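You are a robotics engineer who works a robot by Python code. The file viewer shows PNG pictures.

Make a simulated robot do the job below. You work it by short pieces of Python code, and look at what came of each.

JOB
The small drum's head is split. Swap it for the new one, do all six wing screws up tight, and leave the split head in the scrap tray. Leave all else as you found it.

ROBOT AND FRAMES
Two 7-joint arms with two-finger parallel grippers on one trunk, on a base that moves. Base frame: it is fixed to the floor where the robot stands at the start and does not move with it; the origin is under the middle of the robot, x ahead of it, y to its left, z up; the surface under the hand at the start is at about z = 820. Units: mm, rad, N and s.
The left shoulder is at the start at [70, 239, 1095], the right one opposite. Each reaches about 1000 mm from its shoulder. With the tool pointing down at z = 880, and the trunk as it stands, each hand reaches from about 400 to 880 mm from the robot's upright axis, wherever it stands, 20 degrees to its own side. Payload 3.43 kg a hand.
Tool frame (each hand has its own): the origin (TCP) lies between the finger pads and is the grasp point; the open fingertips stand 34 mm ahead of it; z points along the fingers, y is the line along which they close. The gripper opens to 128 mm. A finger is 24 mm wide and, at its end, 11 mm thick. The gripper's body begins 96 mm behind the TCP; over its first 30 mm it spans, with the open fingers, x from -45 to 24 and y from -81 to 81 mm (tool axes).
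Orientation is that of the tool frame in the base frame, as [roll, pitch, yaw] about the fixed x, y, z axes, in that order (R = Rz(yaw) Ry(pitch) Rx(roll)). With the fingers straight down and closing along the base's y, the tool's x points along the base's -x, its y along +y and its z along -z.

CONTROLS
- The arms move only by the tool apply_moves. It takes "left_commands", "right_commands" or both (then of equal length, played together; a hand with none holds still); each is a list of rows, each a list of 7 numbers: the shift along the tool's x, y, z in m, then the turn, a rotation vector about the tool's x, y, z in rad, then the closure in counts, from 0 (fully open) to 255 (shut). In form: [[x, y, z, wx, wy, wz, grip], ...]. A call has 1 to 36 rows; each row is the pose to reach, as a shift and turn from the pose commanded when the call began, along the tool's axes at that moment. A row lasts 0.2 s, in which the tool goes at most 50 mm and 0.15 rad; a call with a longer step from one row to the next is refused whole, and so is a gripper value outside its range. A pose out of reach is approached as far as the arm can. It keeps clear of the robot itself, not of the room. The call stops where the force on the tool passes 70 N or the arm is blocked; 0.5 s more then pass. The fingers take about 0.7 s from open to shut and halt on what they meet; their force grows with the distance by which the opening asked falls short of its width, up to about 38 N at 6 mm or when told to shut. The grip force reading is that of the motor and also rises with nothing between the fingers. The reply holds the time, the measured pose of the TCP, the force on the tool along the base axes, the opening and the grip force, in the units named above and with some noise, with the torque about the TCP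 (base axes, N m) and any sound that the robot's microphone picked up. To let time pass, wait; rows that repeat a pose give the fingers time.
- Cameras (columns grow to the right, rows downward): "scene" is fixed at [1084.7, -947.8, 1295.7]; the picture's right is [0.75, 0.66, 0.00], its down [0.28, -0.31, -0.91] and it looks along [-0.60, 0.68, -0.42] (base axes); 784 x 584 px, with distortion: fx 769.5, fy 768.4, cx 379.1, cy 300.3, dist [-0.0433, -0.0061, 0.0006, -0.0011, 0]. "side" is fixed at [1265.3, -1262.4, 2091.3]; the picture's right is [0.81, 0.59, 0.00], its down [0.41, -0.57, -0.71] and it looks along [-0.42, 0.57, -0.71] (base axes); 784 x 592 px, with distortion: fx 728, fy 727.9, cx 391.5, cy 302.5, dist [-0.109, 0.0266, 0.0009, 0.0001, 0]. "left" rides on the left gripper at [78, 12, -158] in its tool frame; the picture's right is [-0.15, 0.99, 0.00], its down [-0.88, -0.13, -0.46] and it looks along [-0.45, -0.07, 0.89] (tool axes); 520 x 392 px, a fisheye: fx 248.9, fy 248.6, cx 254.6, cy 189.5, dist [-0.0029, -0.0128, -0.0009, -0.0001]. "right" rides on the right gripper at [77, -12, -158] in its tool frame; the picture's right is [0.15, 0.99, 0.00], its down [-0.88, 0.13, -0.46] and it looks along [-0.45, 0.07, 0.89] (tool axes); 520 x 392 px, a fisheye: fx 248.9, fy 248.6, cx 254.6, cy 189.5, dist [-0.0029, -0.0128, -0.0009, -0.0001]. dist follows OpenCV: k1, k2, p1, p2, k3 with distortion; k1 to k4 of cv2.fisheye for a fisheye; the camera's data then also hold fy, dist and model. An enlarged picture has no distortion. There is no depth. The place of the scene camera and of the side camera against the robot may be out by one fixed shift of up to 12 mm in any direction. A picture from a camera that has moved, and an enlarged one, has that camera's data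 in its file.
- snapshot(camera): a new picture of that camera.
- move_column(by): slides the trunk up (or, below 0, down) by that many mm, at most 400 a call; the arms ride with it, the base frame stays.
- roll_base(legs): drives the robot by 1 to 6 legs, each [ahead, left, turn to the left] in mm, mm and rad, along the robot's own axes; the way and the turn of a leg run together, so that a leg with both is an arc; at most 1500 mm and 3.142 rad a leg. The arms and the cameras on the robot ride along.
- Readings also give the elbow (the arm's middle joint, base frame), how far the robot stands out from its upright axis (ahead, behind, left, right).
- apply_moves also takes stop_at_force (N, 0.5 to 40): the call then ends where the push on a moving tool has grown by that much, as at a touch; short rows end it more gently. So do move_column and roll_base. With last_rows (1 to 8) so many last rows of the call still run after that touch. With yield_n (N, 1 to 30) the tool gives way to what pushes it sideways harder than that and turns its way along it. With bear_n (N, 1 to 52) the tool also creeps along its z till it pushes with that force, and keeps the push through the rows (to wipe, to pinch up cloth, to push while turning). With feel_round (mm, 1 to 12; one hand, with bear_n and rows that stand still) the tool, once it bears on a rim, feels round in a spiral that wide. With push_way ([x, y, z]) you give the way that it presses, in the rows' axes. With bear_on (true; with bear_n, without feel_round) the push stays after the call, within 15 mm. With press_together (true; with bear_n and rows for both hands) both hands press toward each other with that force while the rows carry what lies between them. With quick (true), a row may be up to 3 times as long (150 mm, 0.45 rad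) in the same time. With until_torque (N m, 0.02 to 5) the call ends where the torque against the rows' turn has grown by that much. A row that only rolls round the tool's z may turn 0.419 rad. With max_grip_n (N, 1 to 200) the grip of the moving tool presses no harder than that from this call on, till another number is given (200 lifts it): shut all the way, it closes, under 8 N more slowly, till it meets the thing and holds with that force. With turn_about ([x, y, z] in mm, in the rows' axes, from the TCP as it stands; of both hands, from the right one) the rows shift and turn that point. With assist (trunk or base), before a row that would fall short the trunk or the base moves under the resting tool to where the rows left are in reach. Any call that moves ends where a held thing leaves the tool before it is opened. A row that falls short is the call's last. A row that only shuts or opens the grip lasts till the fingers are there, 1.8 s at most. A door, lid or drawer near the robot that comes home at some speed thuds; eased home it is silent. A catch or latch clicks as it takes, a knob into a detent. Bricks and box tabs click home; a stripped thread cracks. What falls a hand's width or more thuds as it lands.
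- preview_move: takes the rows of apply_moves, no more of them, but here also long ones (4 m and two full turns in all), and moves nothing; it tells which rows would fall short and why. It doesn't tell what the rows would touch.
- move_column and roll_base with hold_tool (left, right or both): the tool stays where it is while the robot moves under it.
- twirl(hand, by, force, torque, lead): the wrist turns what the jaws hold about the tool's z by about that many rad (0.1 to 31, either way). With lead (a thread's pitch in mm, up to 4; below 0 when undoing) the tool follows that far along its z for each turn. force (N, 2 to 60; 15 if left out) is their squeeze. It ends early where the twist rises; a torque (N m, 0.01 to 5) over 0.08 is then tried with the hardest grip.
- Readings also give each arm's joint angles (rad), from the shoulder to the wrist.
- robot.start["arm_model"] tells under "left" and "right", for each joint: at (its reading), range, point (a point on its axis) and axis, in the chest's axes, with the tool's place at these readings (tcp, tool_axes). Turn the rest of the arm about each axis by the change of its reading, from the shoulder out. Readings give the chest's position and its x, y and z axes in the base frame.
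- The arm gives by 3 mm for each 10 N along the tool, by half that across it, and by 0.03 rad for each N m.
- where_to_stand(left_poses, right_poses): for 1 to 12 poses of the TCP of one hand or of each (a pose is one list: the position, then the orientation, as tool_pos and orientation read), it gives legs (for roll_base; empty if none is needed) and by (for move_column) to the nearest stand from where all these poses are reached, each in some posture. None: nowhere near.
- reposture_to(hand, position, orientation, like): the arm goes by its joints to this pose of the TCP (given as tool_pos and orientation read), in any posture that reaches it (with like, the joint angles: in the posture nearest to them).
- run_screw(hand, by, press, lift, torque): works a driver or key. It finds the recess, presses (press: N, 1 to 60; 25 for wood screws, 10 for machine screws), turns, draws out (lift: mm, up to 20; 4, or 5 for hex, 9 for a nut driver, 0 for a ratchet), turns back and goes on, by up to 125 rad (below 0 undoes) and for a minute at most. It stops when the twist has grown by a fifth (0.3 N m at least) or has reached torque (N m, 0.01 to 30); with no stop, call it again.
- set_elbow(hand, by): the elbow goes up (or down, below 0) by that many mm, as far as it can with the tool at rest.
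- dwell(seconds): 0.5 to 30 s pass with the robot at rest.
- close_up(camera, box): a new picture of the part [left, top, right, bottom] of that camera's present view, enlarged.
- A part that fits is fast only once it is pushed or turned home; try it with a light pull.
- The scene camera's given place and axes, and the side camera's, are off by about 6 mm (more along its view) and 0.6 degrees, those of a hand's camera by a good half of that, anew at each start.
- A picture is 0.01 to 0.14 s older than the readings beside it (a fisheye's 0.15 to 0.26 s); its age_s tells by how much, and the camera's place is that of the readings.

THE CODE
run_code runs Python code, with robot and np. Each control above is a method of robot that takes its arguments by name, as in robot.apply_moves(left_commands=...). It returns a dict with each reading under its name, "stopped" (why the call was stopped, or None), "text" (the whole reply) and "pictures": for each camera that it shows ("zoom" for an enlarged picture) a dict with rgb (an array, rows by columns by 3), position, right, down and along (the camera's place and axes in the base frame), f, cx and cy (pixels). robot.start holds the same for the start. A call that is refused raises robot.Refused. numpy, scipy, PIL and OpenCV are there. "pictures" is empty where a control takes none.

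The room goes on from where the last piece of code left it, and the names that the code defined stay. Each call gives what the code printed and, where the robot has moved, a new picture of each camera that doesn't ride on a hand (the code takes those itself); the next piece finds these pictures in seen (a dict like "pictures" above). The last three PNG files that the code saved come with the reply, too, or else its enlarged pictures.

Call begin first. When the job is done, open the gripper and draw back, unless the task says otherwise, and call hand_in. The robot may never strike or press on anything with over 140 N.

Request:
begin()

```text
The code runs in /workdir/runs/start0.
clock: 0.0
left_tool_pos: [617.9, 0.4, 1128.6]
left_orientation: [3.139, -0.001, 3.14]
left_contact_force: [-0.2, -0.8, -0.2]
left_torque: [-0.03, -0.02, 0.02]
left_grip_width: 128.0
left_gripper_force: 0.1
left_joint angles: [1.848, 0.159, -1.232, 1.292, -1.396, 2.004, -1.922]
left_elbow: [479.9, 277.3, 1226.1]
right_tool_pos: [471.7, -374.9, 1122.6]
right_orientation: [-3.141, 0.001, 3.141]
right_contact_force: [-0.2, 0.5, -0.5]
right_torque: [-0.03, 0.01, -0.02]
right_grip_width: 128.1
right_gripper_force: 0.1
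right_joint angles: [2.044, 1.077, -1.414, 1.925, -1.129, 2.011, -2.176]
right_elbow: [274.0, -602.8, 1202.5]
trunk travel left (down, up): [-575.0, 365.0]
robot x, y, heading: [0.8, 2.3, 0.0]
stands out: [670.0, 299.0, 356.0, 681.0]
chest position: [4.5, -1.9, 1094.4]
chest axes: [[1.0, 0.0, -0.0041], [0.0, 1.0, 0.0016], [0.0041, -0.0016, 1.0]]
at 0 s; pictures: scene, side
```

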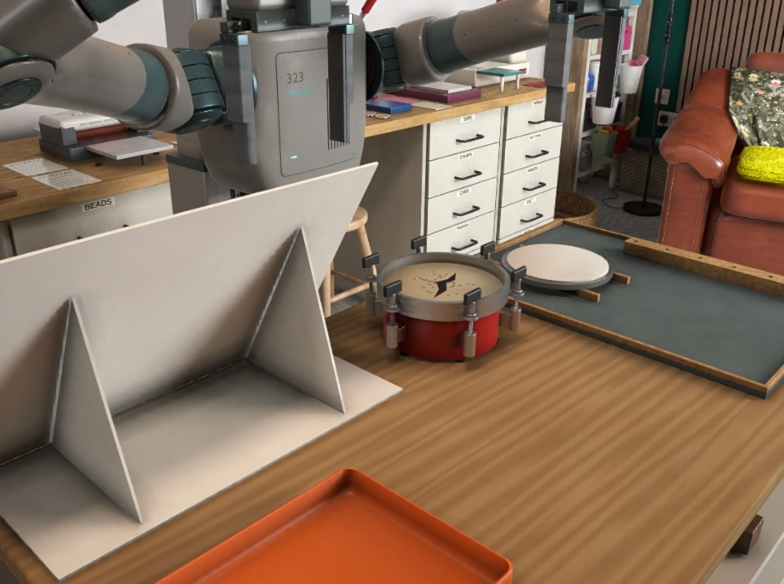

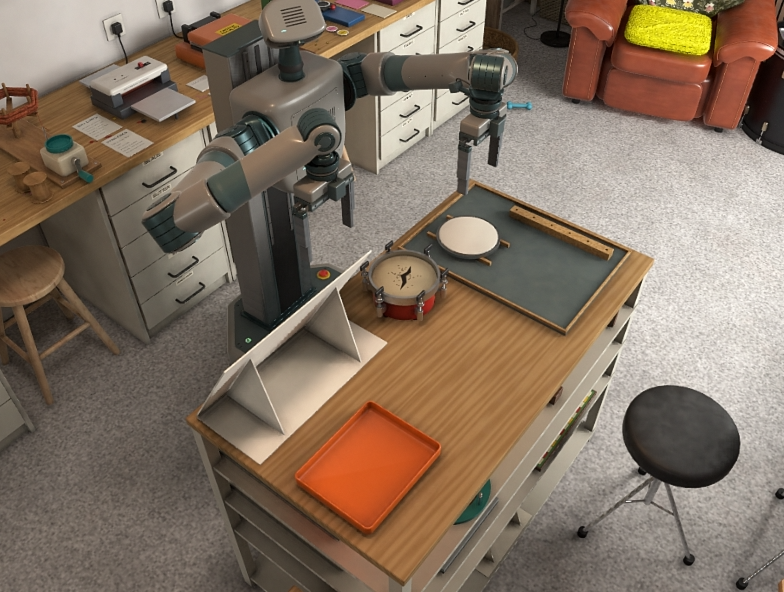

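```python
from PIL import Image
import cv2
def save(p,name):
    Image.fromarray(p['rgb']).save(name)
print(robot.start.keys())
print(robot.start['arm_model'])
r=robot.close_up(camera='scene',box=[350,215,540,375]); print(r['pictures'].keys()); save(r['pictures']['zoom'],'a.png')
print({k:v for k,v in r['pictures']['zoom'].items() if k!='rgb'}, r['pictures']['zoom']['rgb'].shape)
r=robot.snapshot(camera='left'); save(r['pictures']['left'],'b.png')
print({k:v for k,v in r['pictures']['left'].items() if k!='rgb'})
r=robot.snapshot(camera='right'); save(r['pictures']['right'],'c.png')
```

```text
dict_keys(['stopped', 'text', 'clock', 'left_tool_pos', 'left_orientation', 'left_contact_force', 'left_torque', 'left_grip_width', 'left_gripper_force', 'left_joint angles', 'left_elbow', 'right_tool_pos', 'right_orientation', 'right_contact_force', 'right_torque', 'right_grip_width', 'right_gripper_force', 'right_joint angles', 'right_elbow', 'trunk travel left (down, up)', 'robot x, y, heading', 'stands out', 'chest position', 'chest axes', 'pictures', 'arm_model'])
{'left': {'at': [1.84743, 0.15795, -1.23238, 1.29224, -1.39591, 2.00277, -1.92196], 'range': [[-1.15192, 2.96706], [-0.40143, 2.56563], [-2.56563, 2.56563], [0.03491, 2.51327], [-2.86234, 2.86234], [-2.00713, 2.00713], [-3.00197, 3.00197]], 'point': [[65.6, 165.0, 0.4], [65.6, 241.2, 0.2], [187.5, 261.5, 35.4], [473.7, 278.4, 129.2], [536.4, 199.9, 180.0], [607.2, 5.0, 276.8], [607.6, 4.9, 221.8]], 'axis': [[0.0, -1.0, 0.0016], [-0.2771, 0.0015, 0.9609], [-0.9489, -0.1577, -0.2734], [0.3115, -0.3292, -0.8914], [-0.3095, 0.8518, -0.4228], [0.9389, 0.3441, 0.0059], [-0.0071, 0.0021, 1.0]], 'slides': [False, False, False, False, False, False, False], 'tcp': [608.9, 4.5, 40.8], 'tool_axes': [[-1.0, -0.0001, -0.0071], [-0.0001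, 1.0, -0.0021], [0.0071, -0.0021, -1.0]]}, 'right': {'at': [2.04448, 1.07757, -1.41424, 1.92527, -1.1301, 2.01132, -2.1759], 'range': [[-1.15192, 2.96706], [-0.40143, 2.56563], [-2.56563, 2.56563], [0.03491, 2.51327], [-2.86234, 2.86234], [-2.00713, 2.00713], [-3.00197, 3.00197]], 'point': [[65.6, -161.5, 0.9], [65.6, -237.7, 1.0], [119.6, -350.9, 29.2], [268.6, -599.6, 112.4], [344.5, -541.0, 171.4], [461.5, -370.5, 269.4], [461.9, -370.6, 214.4]], 'axis': [[0.0, -1.0, 0.0016], [0.4598, -0.0014, -0.888], [0.4205, -0.8805, 0.2191], [-0.5762, -0.0726, 0.8141], [0.5114, 0.745, 0.4283], [-0.8225, 0.5688, -0.0074], [0.0073, -0.0024, -1.0]], 'slides': [False, False, False, False, False, False, False], 'tcp': [463.2, -371.0, 33.4], 'tool_axes': [[-1.0, -0.0001, -0.0073], [-0.0001, 1.0, -0.0024], [0.0073, -0.0024, -1.0]]}}
dict_keys(['zoom'])
{'position': array([1084.7, -947.8, 1295.7]), 'right': array([0.752 , 0.6591, 0.    ]), 'down': array([ 0.276 , -0.3149, -0.9081]), 'along': array([-0.5985,  0.6829, -0.4188]), 'f': 2799.6, 'cx': 151.2, 'cy': 311.9, 'age_s': 0.094} (585, 784, 3)
{'position': array([ 540.5,   14. , 1287.4]), 'right': array([0.1472, 0.9891, 0.0014]), 'down': array([ 0.8801, -0.1316,  0.4562]), 'along': array([ 0.4514, -0.066 , -0.8898]), 'f': 248.9, 'cx': 254.6, 'cy': 189.5, 'fy': 248.6, 'dist': array([-0.0029, -0.0128, -0.0009, -0.0001]), 'model': 'fisheye', 'age_s': 0.174}
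at 0 s; pictures: a.png, b.png, c.png
```

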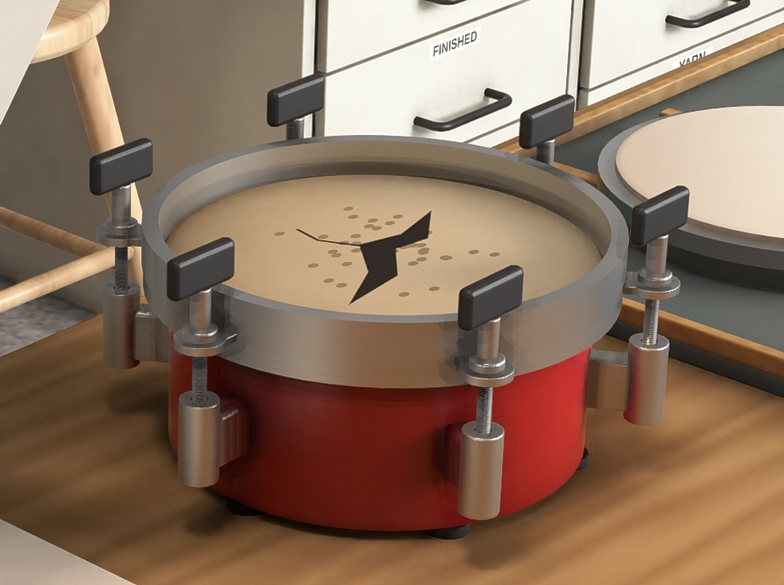

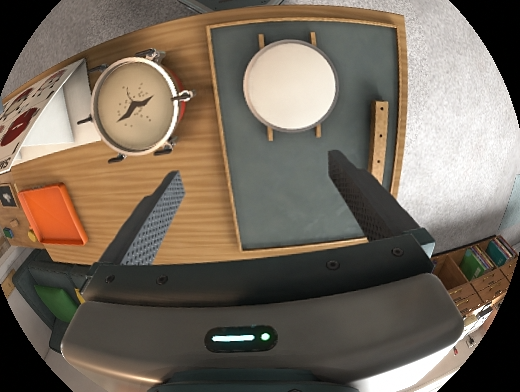

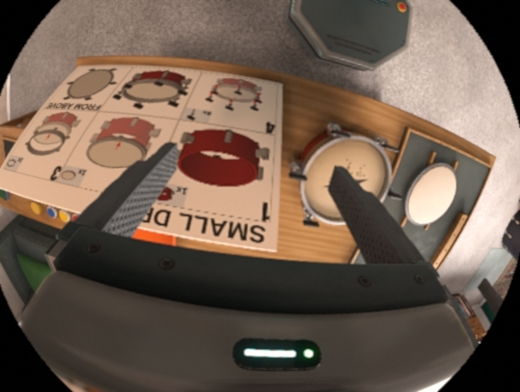

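```python
r=robot.close_up(camera='right',box=[0,50,300,270]); Image.fromarray(r['pictures']['zoom']['rgb']).rotate(180).save('a.png')
r=robot.close_up(camera='side',box=[380,165,660,345]); save(r['pictures']['zoom'],'b.png')
r=robot.close_up(camera='left',box=[70,30,210,170]); save(r['pictures']['zoom'],'c.png')
```

```text
at 0 s; pictures: a.png, b.png, c.png
```

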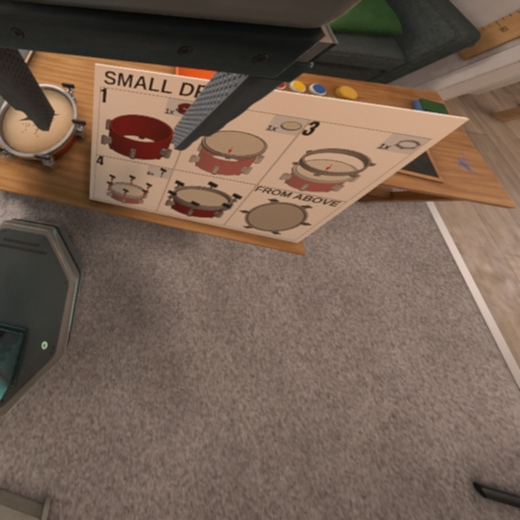

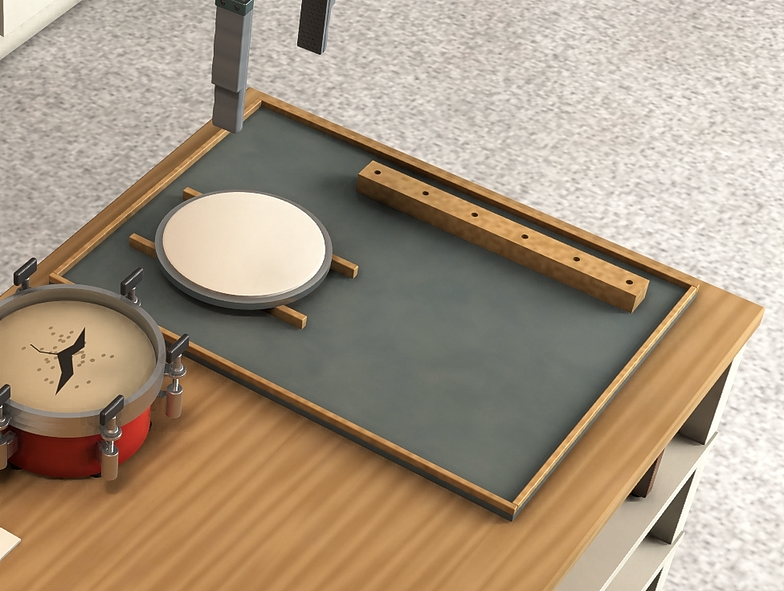

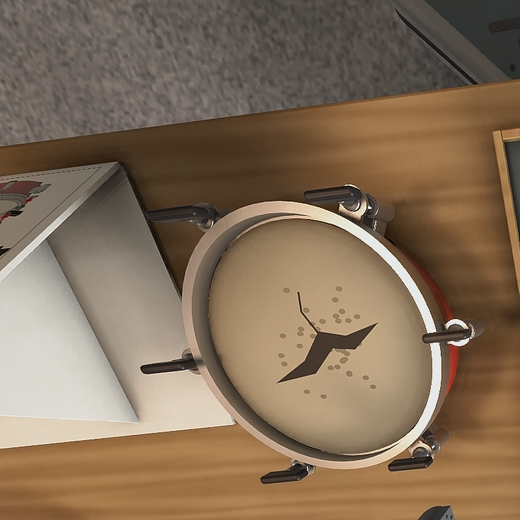

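```python
from scipy.spatial.transform import Rotation as Rot
import json
ST={'r':robot.start}
def upd(r):
    ST['r']=r; return r
def pose(h):
    r=ST['r']; return np.array(r[h+'_tool_pos'],float), Rot.from_euler('xyz',r[h+'_orientation']).as_matrix()
def ray(p,u,v):
    f=p['f']; fy=p.get('fy',f)
    if 'dist' in p and p['dist'] is not None:
        K=np.array([[f,0,p['cx']],[0,fy,p['cy']],[0,0,1.]])
        pt=np.array([[[u,v]]],float)
        if p.get('model')=='fisheye':
            x,y=cv2.fisheye.undistortPoints(pt,K,np.array(p['dist'],float))[0,0]
        else:
            x,y=cv2.undistortPoints(pt,K,np.array(p['dist'],float))[0,0]
    else:
        x=(u-p['cx'])/f; y=(v-p['cy'])/fy
    d=x*np.array(p['right'])+y*np.array(p['down'])+np.array(p['along'])
    return np.array(p['position'],float), d/np.linalg.norm(d)
def onz(p,u,v,z):
    o,d=ray(p,u,v); return o+d*(z-o[2])/d[2]
def proj(p,X):
    X=np.atleast_2d(np.array(X,float))-np.array(p['position'])
    c=np.stack([X@p['right'],X@p['down'],X@p['along']],1)
    f=p['f']; fy=p.get('fy',f)
    K=np.array([[f,0,p['cx']],[0,fy,p['cy']],[0,0,1.]])
    if 'dist' in p and p['dist'] is not None:
        if p.get('model')=='fisheye':
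            return cv2.fisheye.projectPoints(c[None],np.zeros(3),np.zeros(3),K,np.array(p['dist'],float))[0][0]
        return cv2.projectPoints(c,np.zeros(3),np.zeros(3),K,np.array(p['dist'],float))[0][:,0]
    return np.stack([c[:,0]/c[:,2]*f+p['cx'],c[:,1]/c[:,2]*fy+p['cy']],1)
def tri(obs):
    A=np.zeros((3,3)); b=np.zeros(3); rs=[]
    for p,u,v in obs:
        o,d=ray(p,u,v); M=np.eye(3)-np.outer(d,d); A+=M; b+=M@o; rs.append((o,M))
    X=np.linalg.solve(A,b)
    return X,[round(float(np.linalg.norm(M@(X-o))),2) for o,M in rs]
np.set_printoptions(precision=3,suppress=True,linewidth=160)
S0=robot.start['pictures']['scene']; D0=robot.start['pictures']['side']
print({k:v for k,v in S0.items() if k!='rgb'})
for n,a,b in [('board top left',(377,162),(370,251)),('base corner',(402,390),(386,343)),('base corner2',(60,580),(260,463)),('tray corner',(349,468),(371,401)),('mat corner',(769,397),(565,333)),('split',(445,283),(406,275)),('newhead',(557,262),(468,235)),('wing',(472,296),(420,295))]:
    print(n,tri([(S0,*a),(D0,*b)]))
for n,b,z in [('board top right',(205,392),1040),('tray',(297,478),840),('tray',(368,530),840),('tray',(441,447),840),('table',(187,418),820),('table',(404,583),820),('table',(654,260),820),('table',(472,180),820),('bar',(513,208),850),('bar',(612,253),850)]:
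    print(n,onz(D0,*b,z))
```

```text
{'position': array([1084.7, -947.8, 1295.7]), 'right': array([0.752, 0.659, 0.   ]), 'down': array([ 0.276, -0.315, -0.908]), 'along': array([-0.599,  0.683, -0.419]), 'f': 769.5, 'cx': 379.1, 'cy': 300.3, 'fy': 768.4, 'dist': array([-0.043, -0.006,  0.001, -0.001,  0.   ]), 'model': 'radial', 'age_s': 0.094}
board top left (array([ 548.515, -343.619, 1085.925]), [2.82, 2.82])
base corner (array([ 583.504, -337.744,  813.372]), [2.21, 2.21])
base corner2 (array([ 572.874, -763.385,  821.674]), [1.69, 1.69])
tray corner (array([ 670.27 , -516.409,  844.297]), [1.32, 1.32])
mat corner (array([919.444, -66.15 , 816.791]), [6.53, 6.53])
split (array([ 530.914, -184.484,  887.968]), [1.07, 1.07])
newhead (array([549.577,  84.77 , 842.37 ]), [3.69, 3.69])
wing (array([ 613.344, -244.192,  914.116]), [2.19, 2.19])
board top right [ 505.488 -795.917 1040.   ]
tray [ 665.349 -750.918  840.   ]
tray [ 846.302 -757.821  840.   ]
tray [ 855.321 -523.073  840.   ]
table [ 366.525 -771.695  820.   ]
table [ 955.688 -795.673  820.   ]
table [990.808 313.951 820.   ]
table [407.658 335.503 820.   ]
bar [590.532 250.695 850.   ]
bar [895.618 236.456 850.   ]
at 0 s; pictures: none, as the robot has not moved
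```

```python
GR={'left':0,'right':0}
def Rdown(yaw=0.0):
    # fingers down; yaw about base z from the start pose (closing along base y at yaw 0)
    return Rot.from_euler('z',yaw).as_matrix()@np.diag([-1.,1,-1])
def mkrows(h,wps,step=40,rstep=0.12,grip=None):
    p0,R0=pose(h); rows=[]; pc,Rc=p0,R0
    g=GR[h] if grip is None else grip
    for wp in wps:
        p,R=wp[0],wp[1]
        p=pc if p is None else np.array(p,float); R=Rc if R is None else R
        st=wp[2] if len(wp)>2 else step
        rv=Rot.from_matrix(Rc.T@R).as_rotvec()
        n=max(1,int(np.ceil(max(np.linalg.norm(p-pc)/st,np.linalg.norm(rv)/rstep))))
        for i in range(1,n+1):
            pi=pc+(p-pc)*i/n; Ri=Rc@Rot.from_rotvec(rv*i/n).as_matrix()
            rows.append([*(R0.T@(pi-p0)/1000),*Rot.from_matrix(R0.T@Ri).as_rotvec(),g])
        pc,Rc=p,R
    return [[float(x) for x in r] for r in rows]
def brief(r,h):
    print(h,'t',r['clock'],'pos',r[h+'_tool_pos'],'ori',r[h+'_orientation'],'F',r[h+'_contact_force'],'T',r[h+'_torque'],'w',r[h+'_grip_width'],'gf',r[h+'_gripper_force'],'STOP:'+str(r['stopped']) if r['stopped'] else '')
    extra=[l for l in r['text'].split('\n') if not any(l.startswith(k) for k in ['clock','left_','right_','trunk travel','robot x','stands out','chest '])]
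    if extra: print('   ',' | '.join(extra))
def path(h,wps,step=40,rstep=0.12,grip=None,quiet=False,**kw):
    rows=mkrows(h,wps,step,rstep,grip)
    assert len(rows)<=36,len(rows)
    if grip is not None: GR[h]=grip
    r=upd(robot.apply_moves(**{h+'_commands':rows},**kw))
    if not quiet or r['stopped']: brief(r,h)
    return r
def goto(h,p=None,R=None,**kw): return path(h,[(p,R)],**kw)
def prev(h,wps,**kw):
    r=robot.preview_move(**{h+'_commands':mkrows(h,wps,**kw)}); print(r['text'] if isinstance(r,dict) else r); return r
def snap(c):
    return robot.snapshot(camera=c)['pictures'][c]
def zoom(c,box):
    return robot.close_up(camera=c,box=[int(b) for b in box])['pictures']['zoom']
Rr=Rot.from_euler('y',-0.45).as_matrix()@Rdown()
prev('right',[([430,-400,1200],None),([400,-560,1230],Rr)])
```

```text
every row is in reach
at 0 s; pictures: scene, side
```

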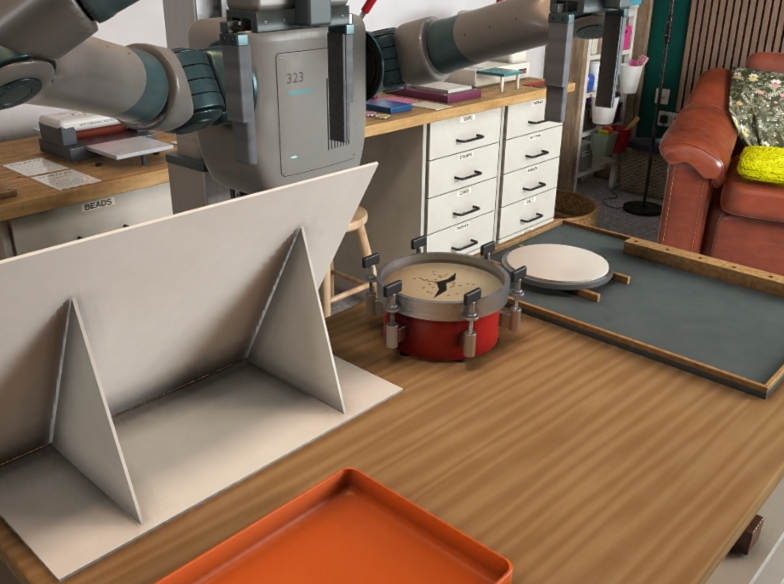

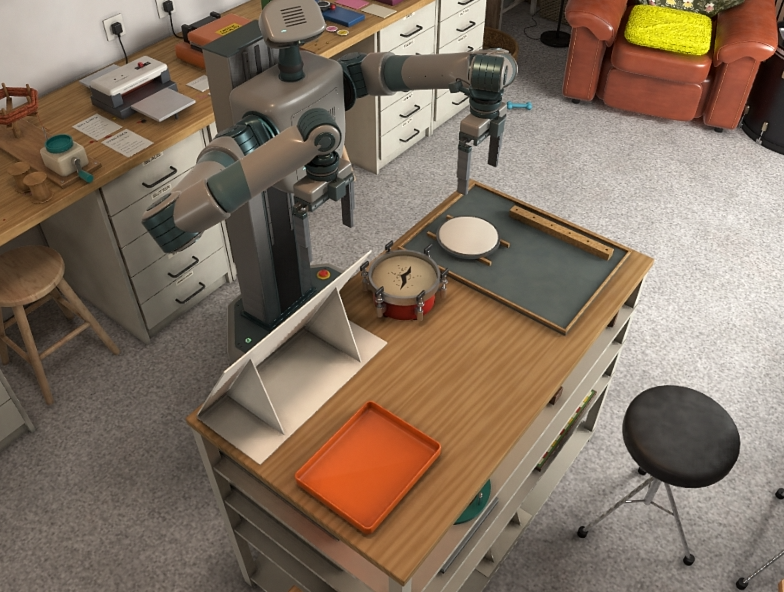

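```python
path('right',[([450,-400,1190],None),([440,-560,1190],Rr)])
p=snap('right'); Image.fromarray(p['rgb']).rotate(180).save('a.png')
c=proj(p,[[548,-343,1086],[540,-790,1086],[400,-343,820],[400,-790,820]]); print(c)
z=zoom('right',[c[:,0].min()-10,c[:,1].min()-10,c[:,0].max()+10,c[:,1].max()+10]); Image.fromarray(z['rgb']).rotate(180).resize((1040,int(1040*z['rgb'].shape[0]/z['rgb'].shape[1]))).save('b.png')
```

```text
right t 2.8 pos [439.1, -559.6, 1191.2] ori [3.141, 0.448, 3.14] F [0.0, -0.7, 0.0] T [-0.01, -0.01, -0.04] w 128.1 gf 0.0 
    right joints allow a turn about the tool's z of: [5.585, -0.175]
[[391.014 194.002]
 [ 93.918 151.403]
 [378.326  41.575]
 [151.603   8.195]]
Traceback (most recent call last):
  File "code5", line 5, in <module>
    z=zoom('right',[c[:,0].min()-10,c[:,1].min()-10,c[:,0].max()+10,c[:,1].max()+10]); Image.fromarray(z['rgb']).rotate(180).resize((1040,int(1040*z['rgb'].shape[0]/z['rgb'].shape[1]))).save('b.png')
  File "code4", line 37, in zoom
    return robot.close_up(camera=c,box=[int(b) for b in box])['pictures']['zoom']
           ~~~~~~~~~~~~~~^^^^^^^^^^^^^^^^^^^^^^^^^^^^^^^^^^^^
Refused: -1 is not a number from 0 to 392
at 3 s; pictures: scene, side, a.png
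```

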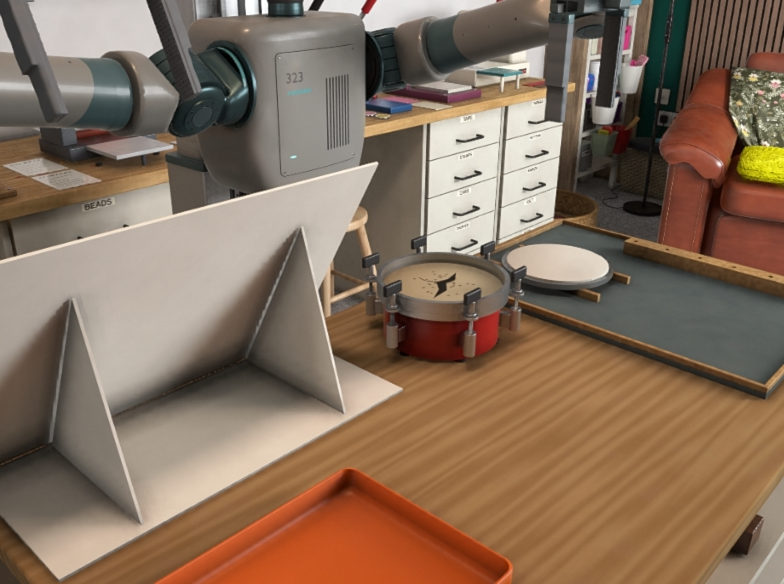

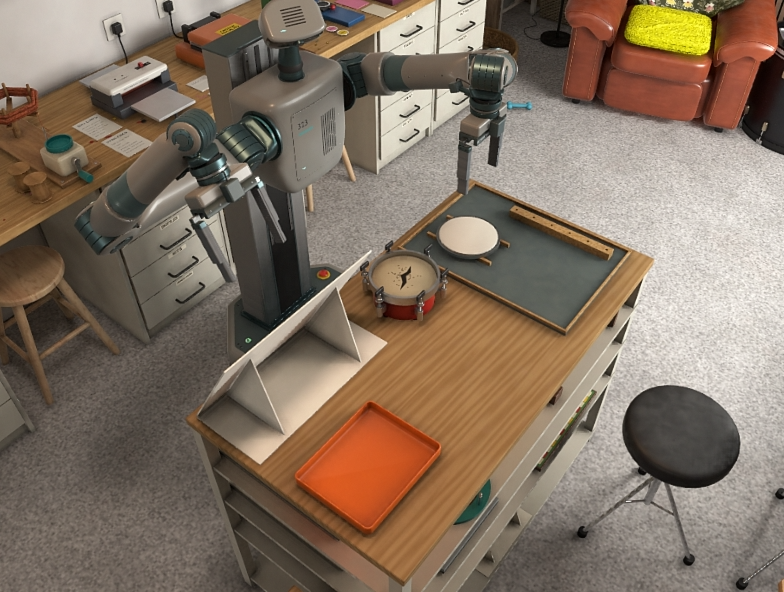

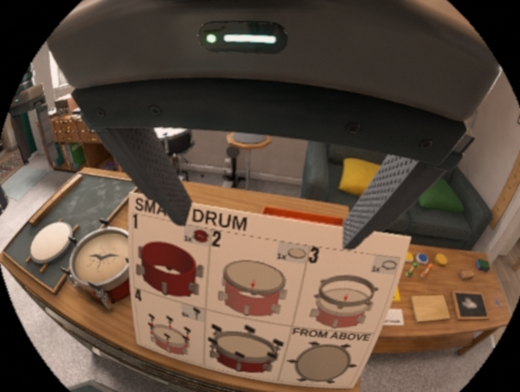

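```python
def zs(c,box,name,rot=0,scale=1.6):
    H,W=(392,520) if c in('left','right') else (584,784)
    box=[max(0,box[0]),max(0,box[1]),min(W,box[2]),min(H,box[3])]
    z=zoom(c,box); im=Image.fromarray(z['rgb'])
    if rot: im=im.rotate(rot)
    if scale!=1: im=im.resize((int(im.width*scale),int(im.height*scale)),Image.LANCZOS)
    im.save(name); return z
zs('right',[105,0,395,205],'a.png',180,2)
zs('right',[280,10,390,120],'b.png',180)
zs('right',[150,0,330,100],'c.png',180,2)
```

```text
at 3 s; pictures: a.png, b.png, c.png
```

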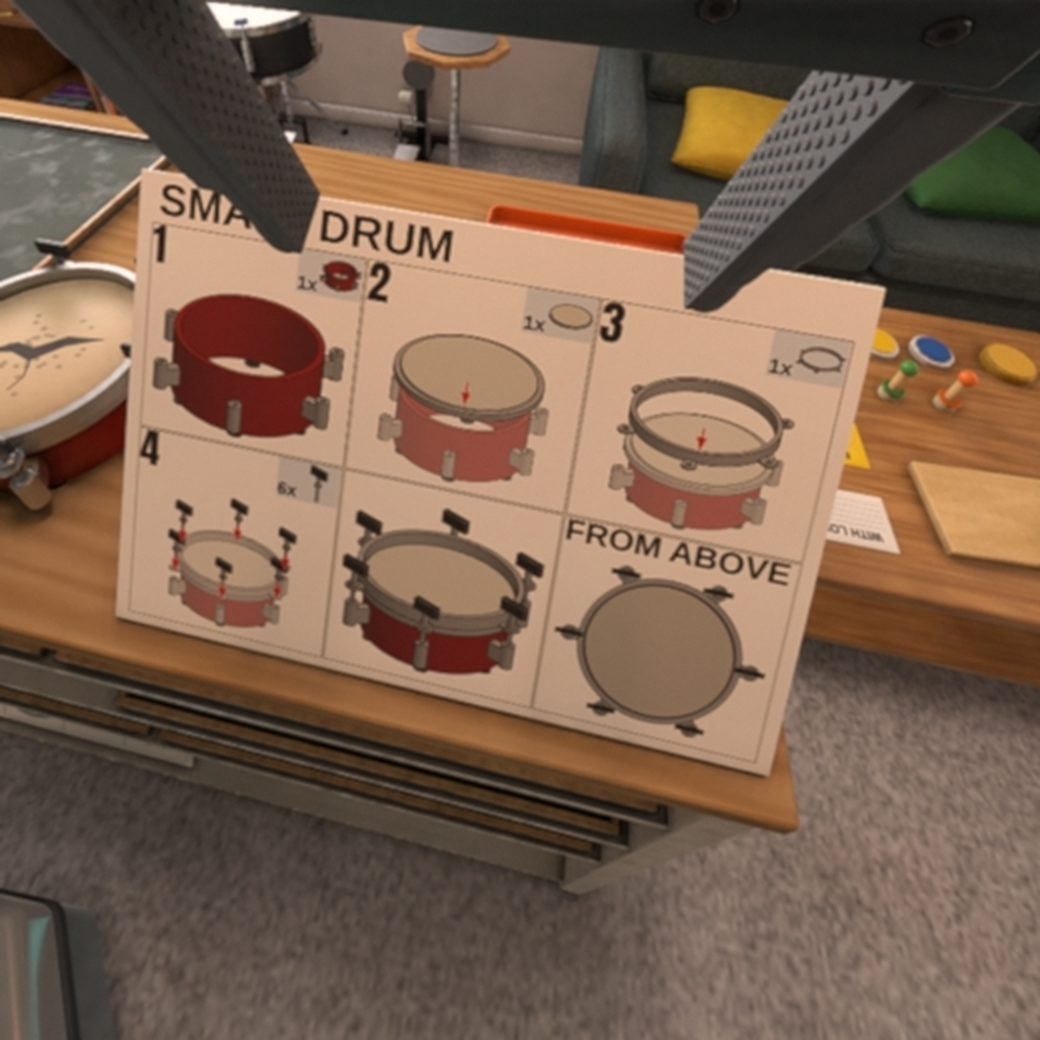

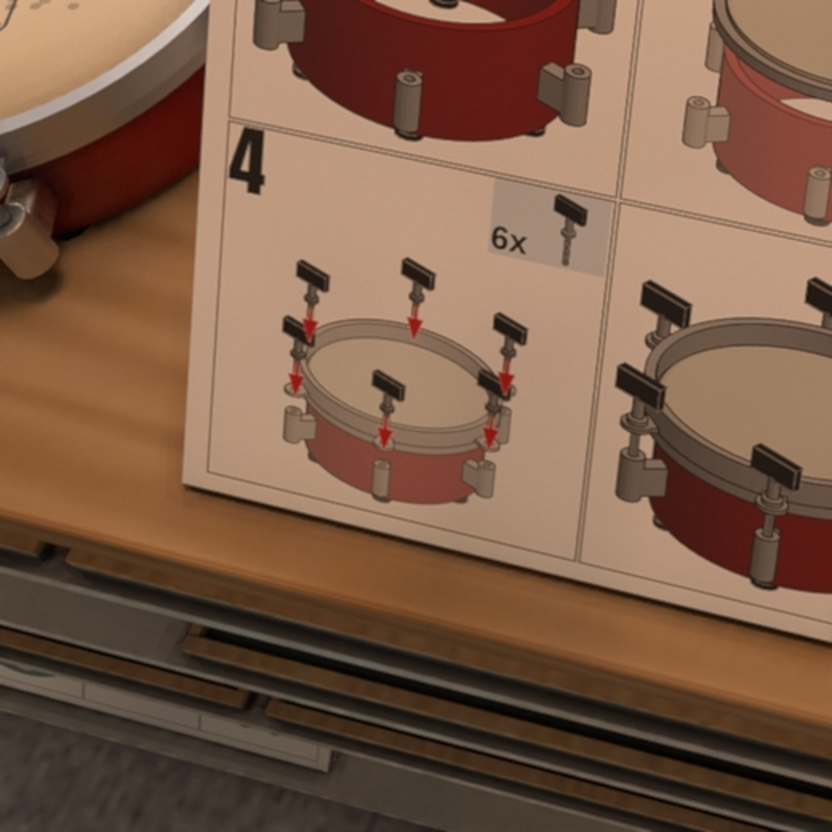

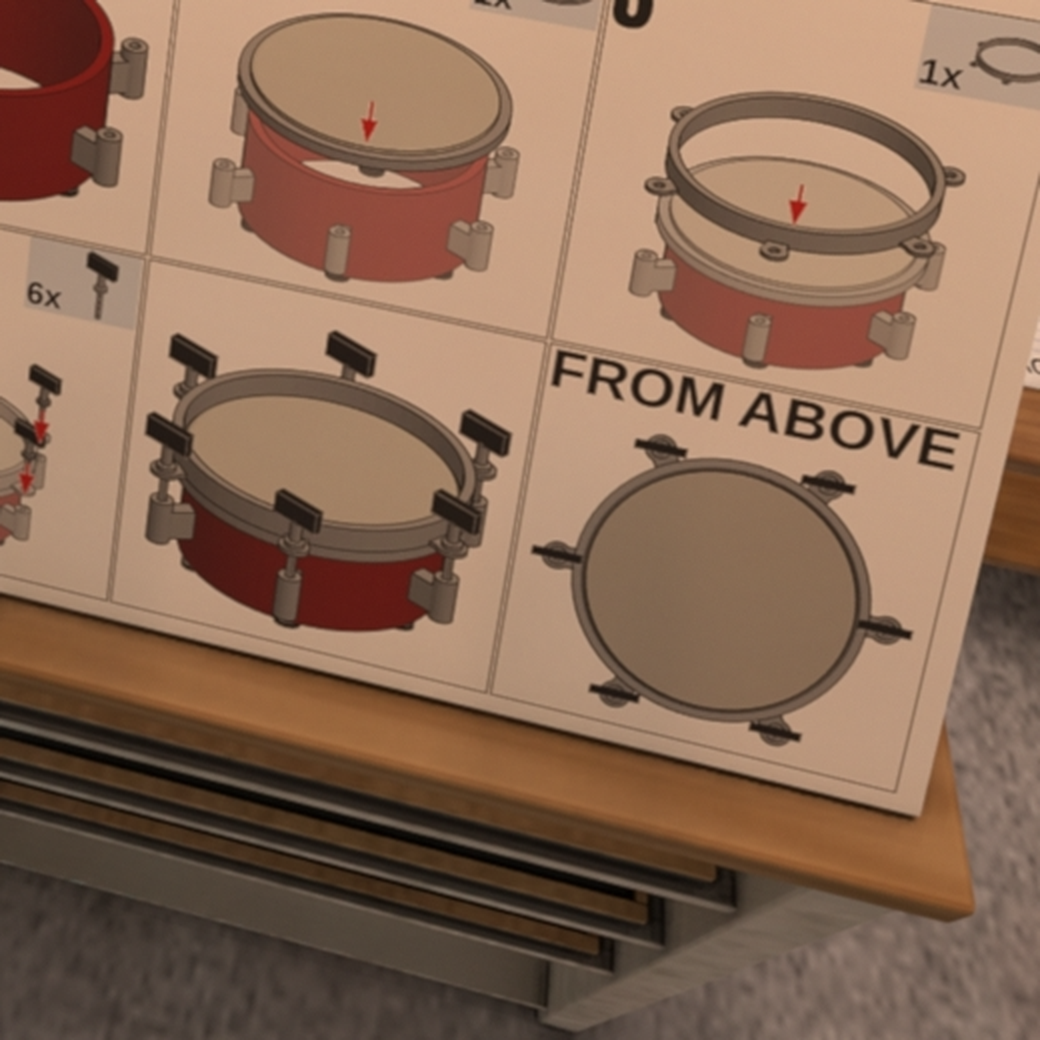

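```python
V={}
def view(h,name):
    p=snap(h); p['tool']=pose(h); V[name]=p; return p
def zat(c,X,half,name,p=None,rot=0,scale=1.6):
    if p is None: p=snap(c) if c in('left','right') else (S0 if c=='scene' else D0)
    u,v=proj(p,X)[0]
    hy=half if c in('left','right') else half*0.746
    z=zs(c,[u-half,v-hy,u+half,v+hy],name,rot,scale)
    if c in('left','right'): z['tool']=pose(c)
    z['scale']=scale
    return z
path('left',[([610,-190,1100],Rdown(0)),([610,-190,1010],None)])
p=view('left','v1'); save(p,'a.png')
V['z1']=zat('left',[531,-184,890],115,'b.png',p,scale=2)
```

```text
left t 5.7 pos [607.9, -188.9, 1011.6] ori [3.139, -0.001, 3.14] F [-0.7, 0.4, 0.6] T [-0.01, -0.02, -0.01] w 128.0 gf 0.0 
    left joints allow a turn about the tool's z of: [1.047, -5.061]
at 6 s; pictures: scene, side, a.png, b.png
```

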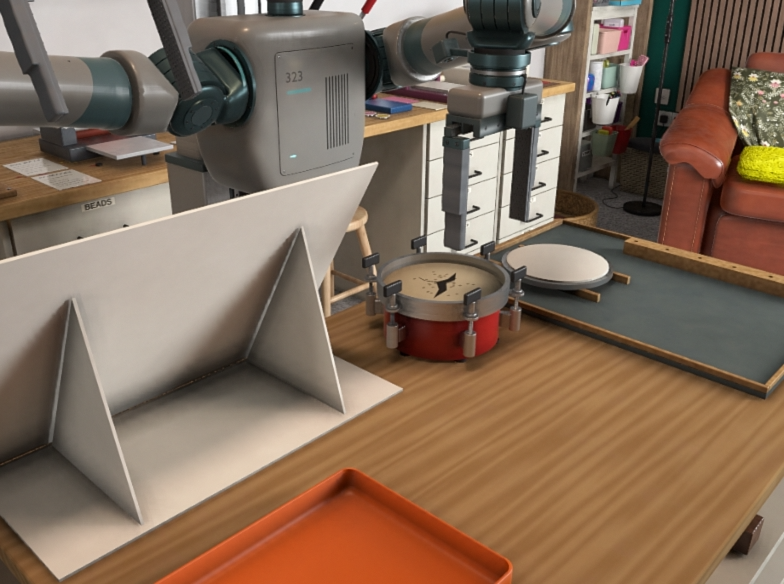

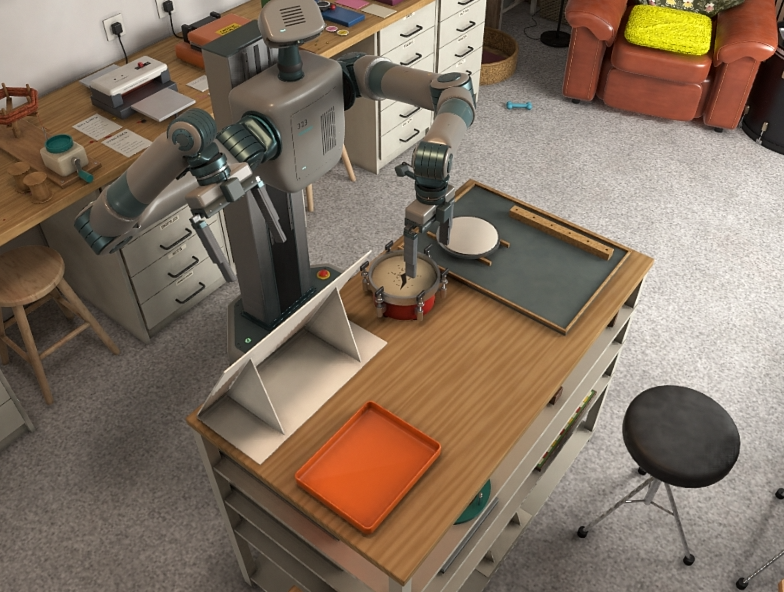

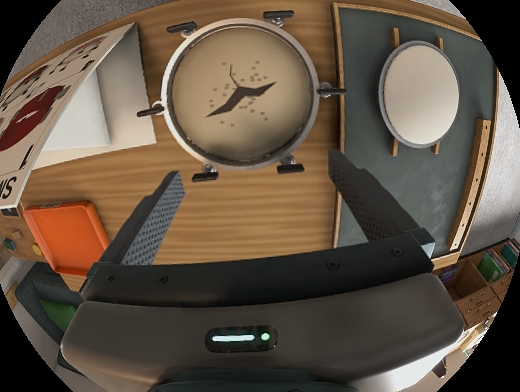

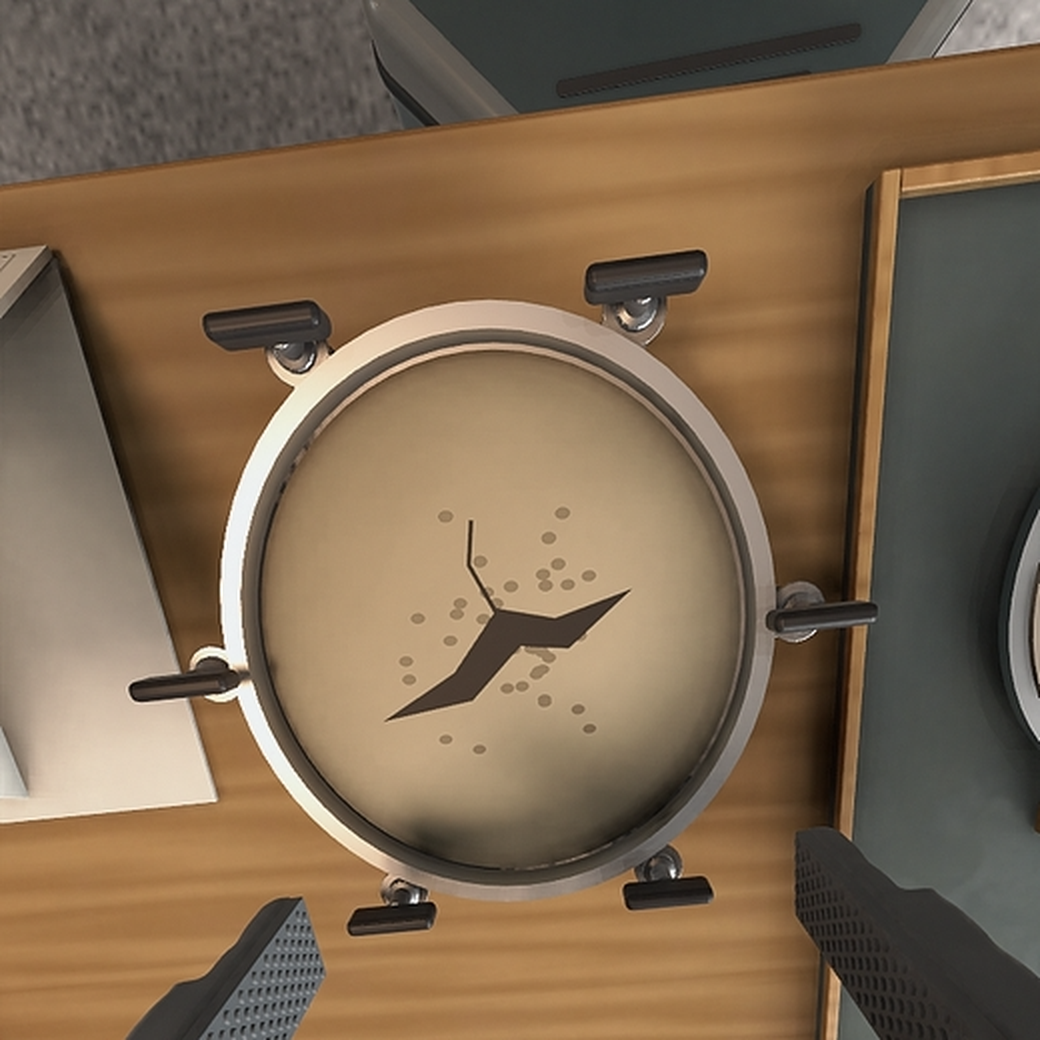

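```python
DC=np.array([531,-184,890.])
def settle(): return upd(robot.dwell(seconds=0.5))
def shot(name,X=DC,half=115,h='left',file=None):
    settle(); p=view(h,'v'+name); V['z'+name]=zat(h,X,half,file or '/tmp/x.png',p,scale=2); return V['z'+name]
shot('1')
goto('left',[520,-190,1010],Rdown(0)); shot('2')
goto('left',[540,-120,1010],Rdown(np.pi/2)); shot('3',file='a.png')
goto('left',[560,-210,1010],Rdown(np.pi/2)); shot('4')
goto('left',[470,-170,1010],Rdown(np.pi*0.98)); shot('5',file='b.png')
goto('left',[570,-170,1010],Rdown(np.pi*0.98)); shot('6')
goto('left',[540,-200,1010],Rdown(np.pi*1.45)); shot('7',file='c.png')
```

```text
left t 7.3 pos [520.9, -190.3, 1010.1] ori [-3.139, 0.005, 3.141] F [0.8, -0.4, -0.4] T [-0.04, -0.01, 0.01] w 128.0 gf 0.1 
    left joints allow a turn about the tool's z of: [1.396, -4.712]
left t 11.2 pos [541.0, -119.4, 1010.3] ori [-3.138, 0.0, -1.568] F [-0.1, 0.1, 0.8] T [-0.02, 0.03, 0.01] w 128.0 gf 0.1 
    left joints allow a turn about the tool's z of: [2.967, -3.665]
left t 13.0 pos [558.0, -210.0, 1011.9] ori [3.136, 0.005, -1.566] F [-0.3, 0.1, 0.8] T [-0.02, -0.01, -0.01] w 128.0 gf 0.1 
    left joints allow a turn about the tool's z of: [2.793, -2.967]
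left t 16.7 pos [471.3, -170.1, 1009.1] ori [-3.14, 0.004, -0.065] F [0.1, 0.0, -0.1] T [-0.02, -0.04, -0.03] w 128.0 gf 0.1 
    left joints allow a turn about the tool's z of: [4.538, -1.571]
left t 18.5 pos [570.4, -172.3, 1008.0] ori [3.138, 0.002, -0.068] F [0.2, 0.0, 0.0] T [0.01, 0.01, 0.01] w 128.0 gf 0.1 
    left joints allow a turn about the tool's z of: [4.363, -2.094]
left t 22.1 pos [538.5, -197.5, 1009.7] ori [-3.14, 0.0, 1.417] F [0.7, -0.1, -0.1] T [0.0, 0.0, 0.05] w 128.0 gf 0.0 
    left joints allow a turn about the tool's z of: [5.76, -0.349]
at 23 s; pictures: scene, side, b.png, x.png, c.png
```

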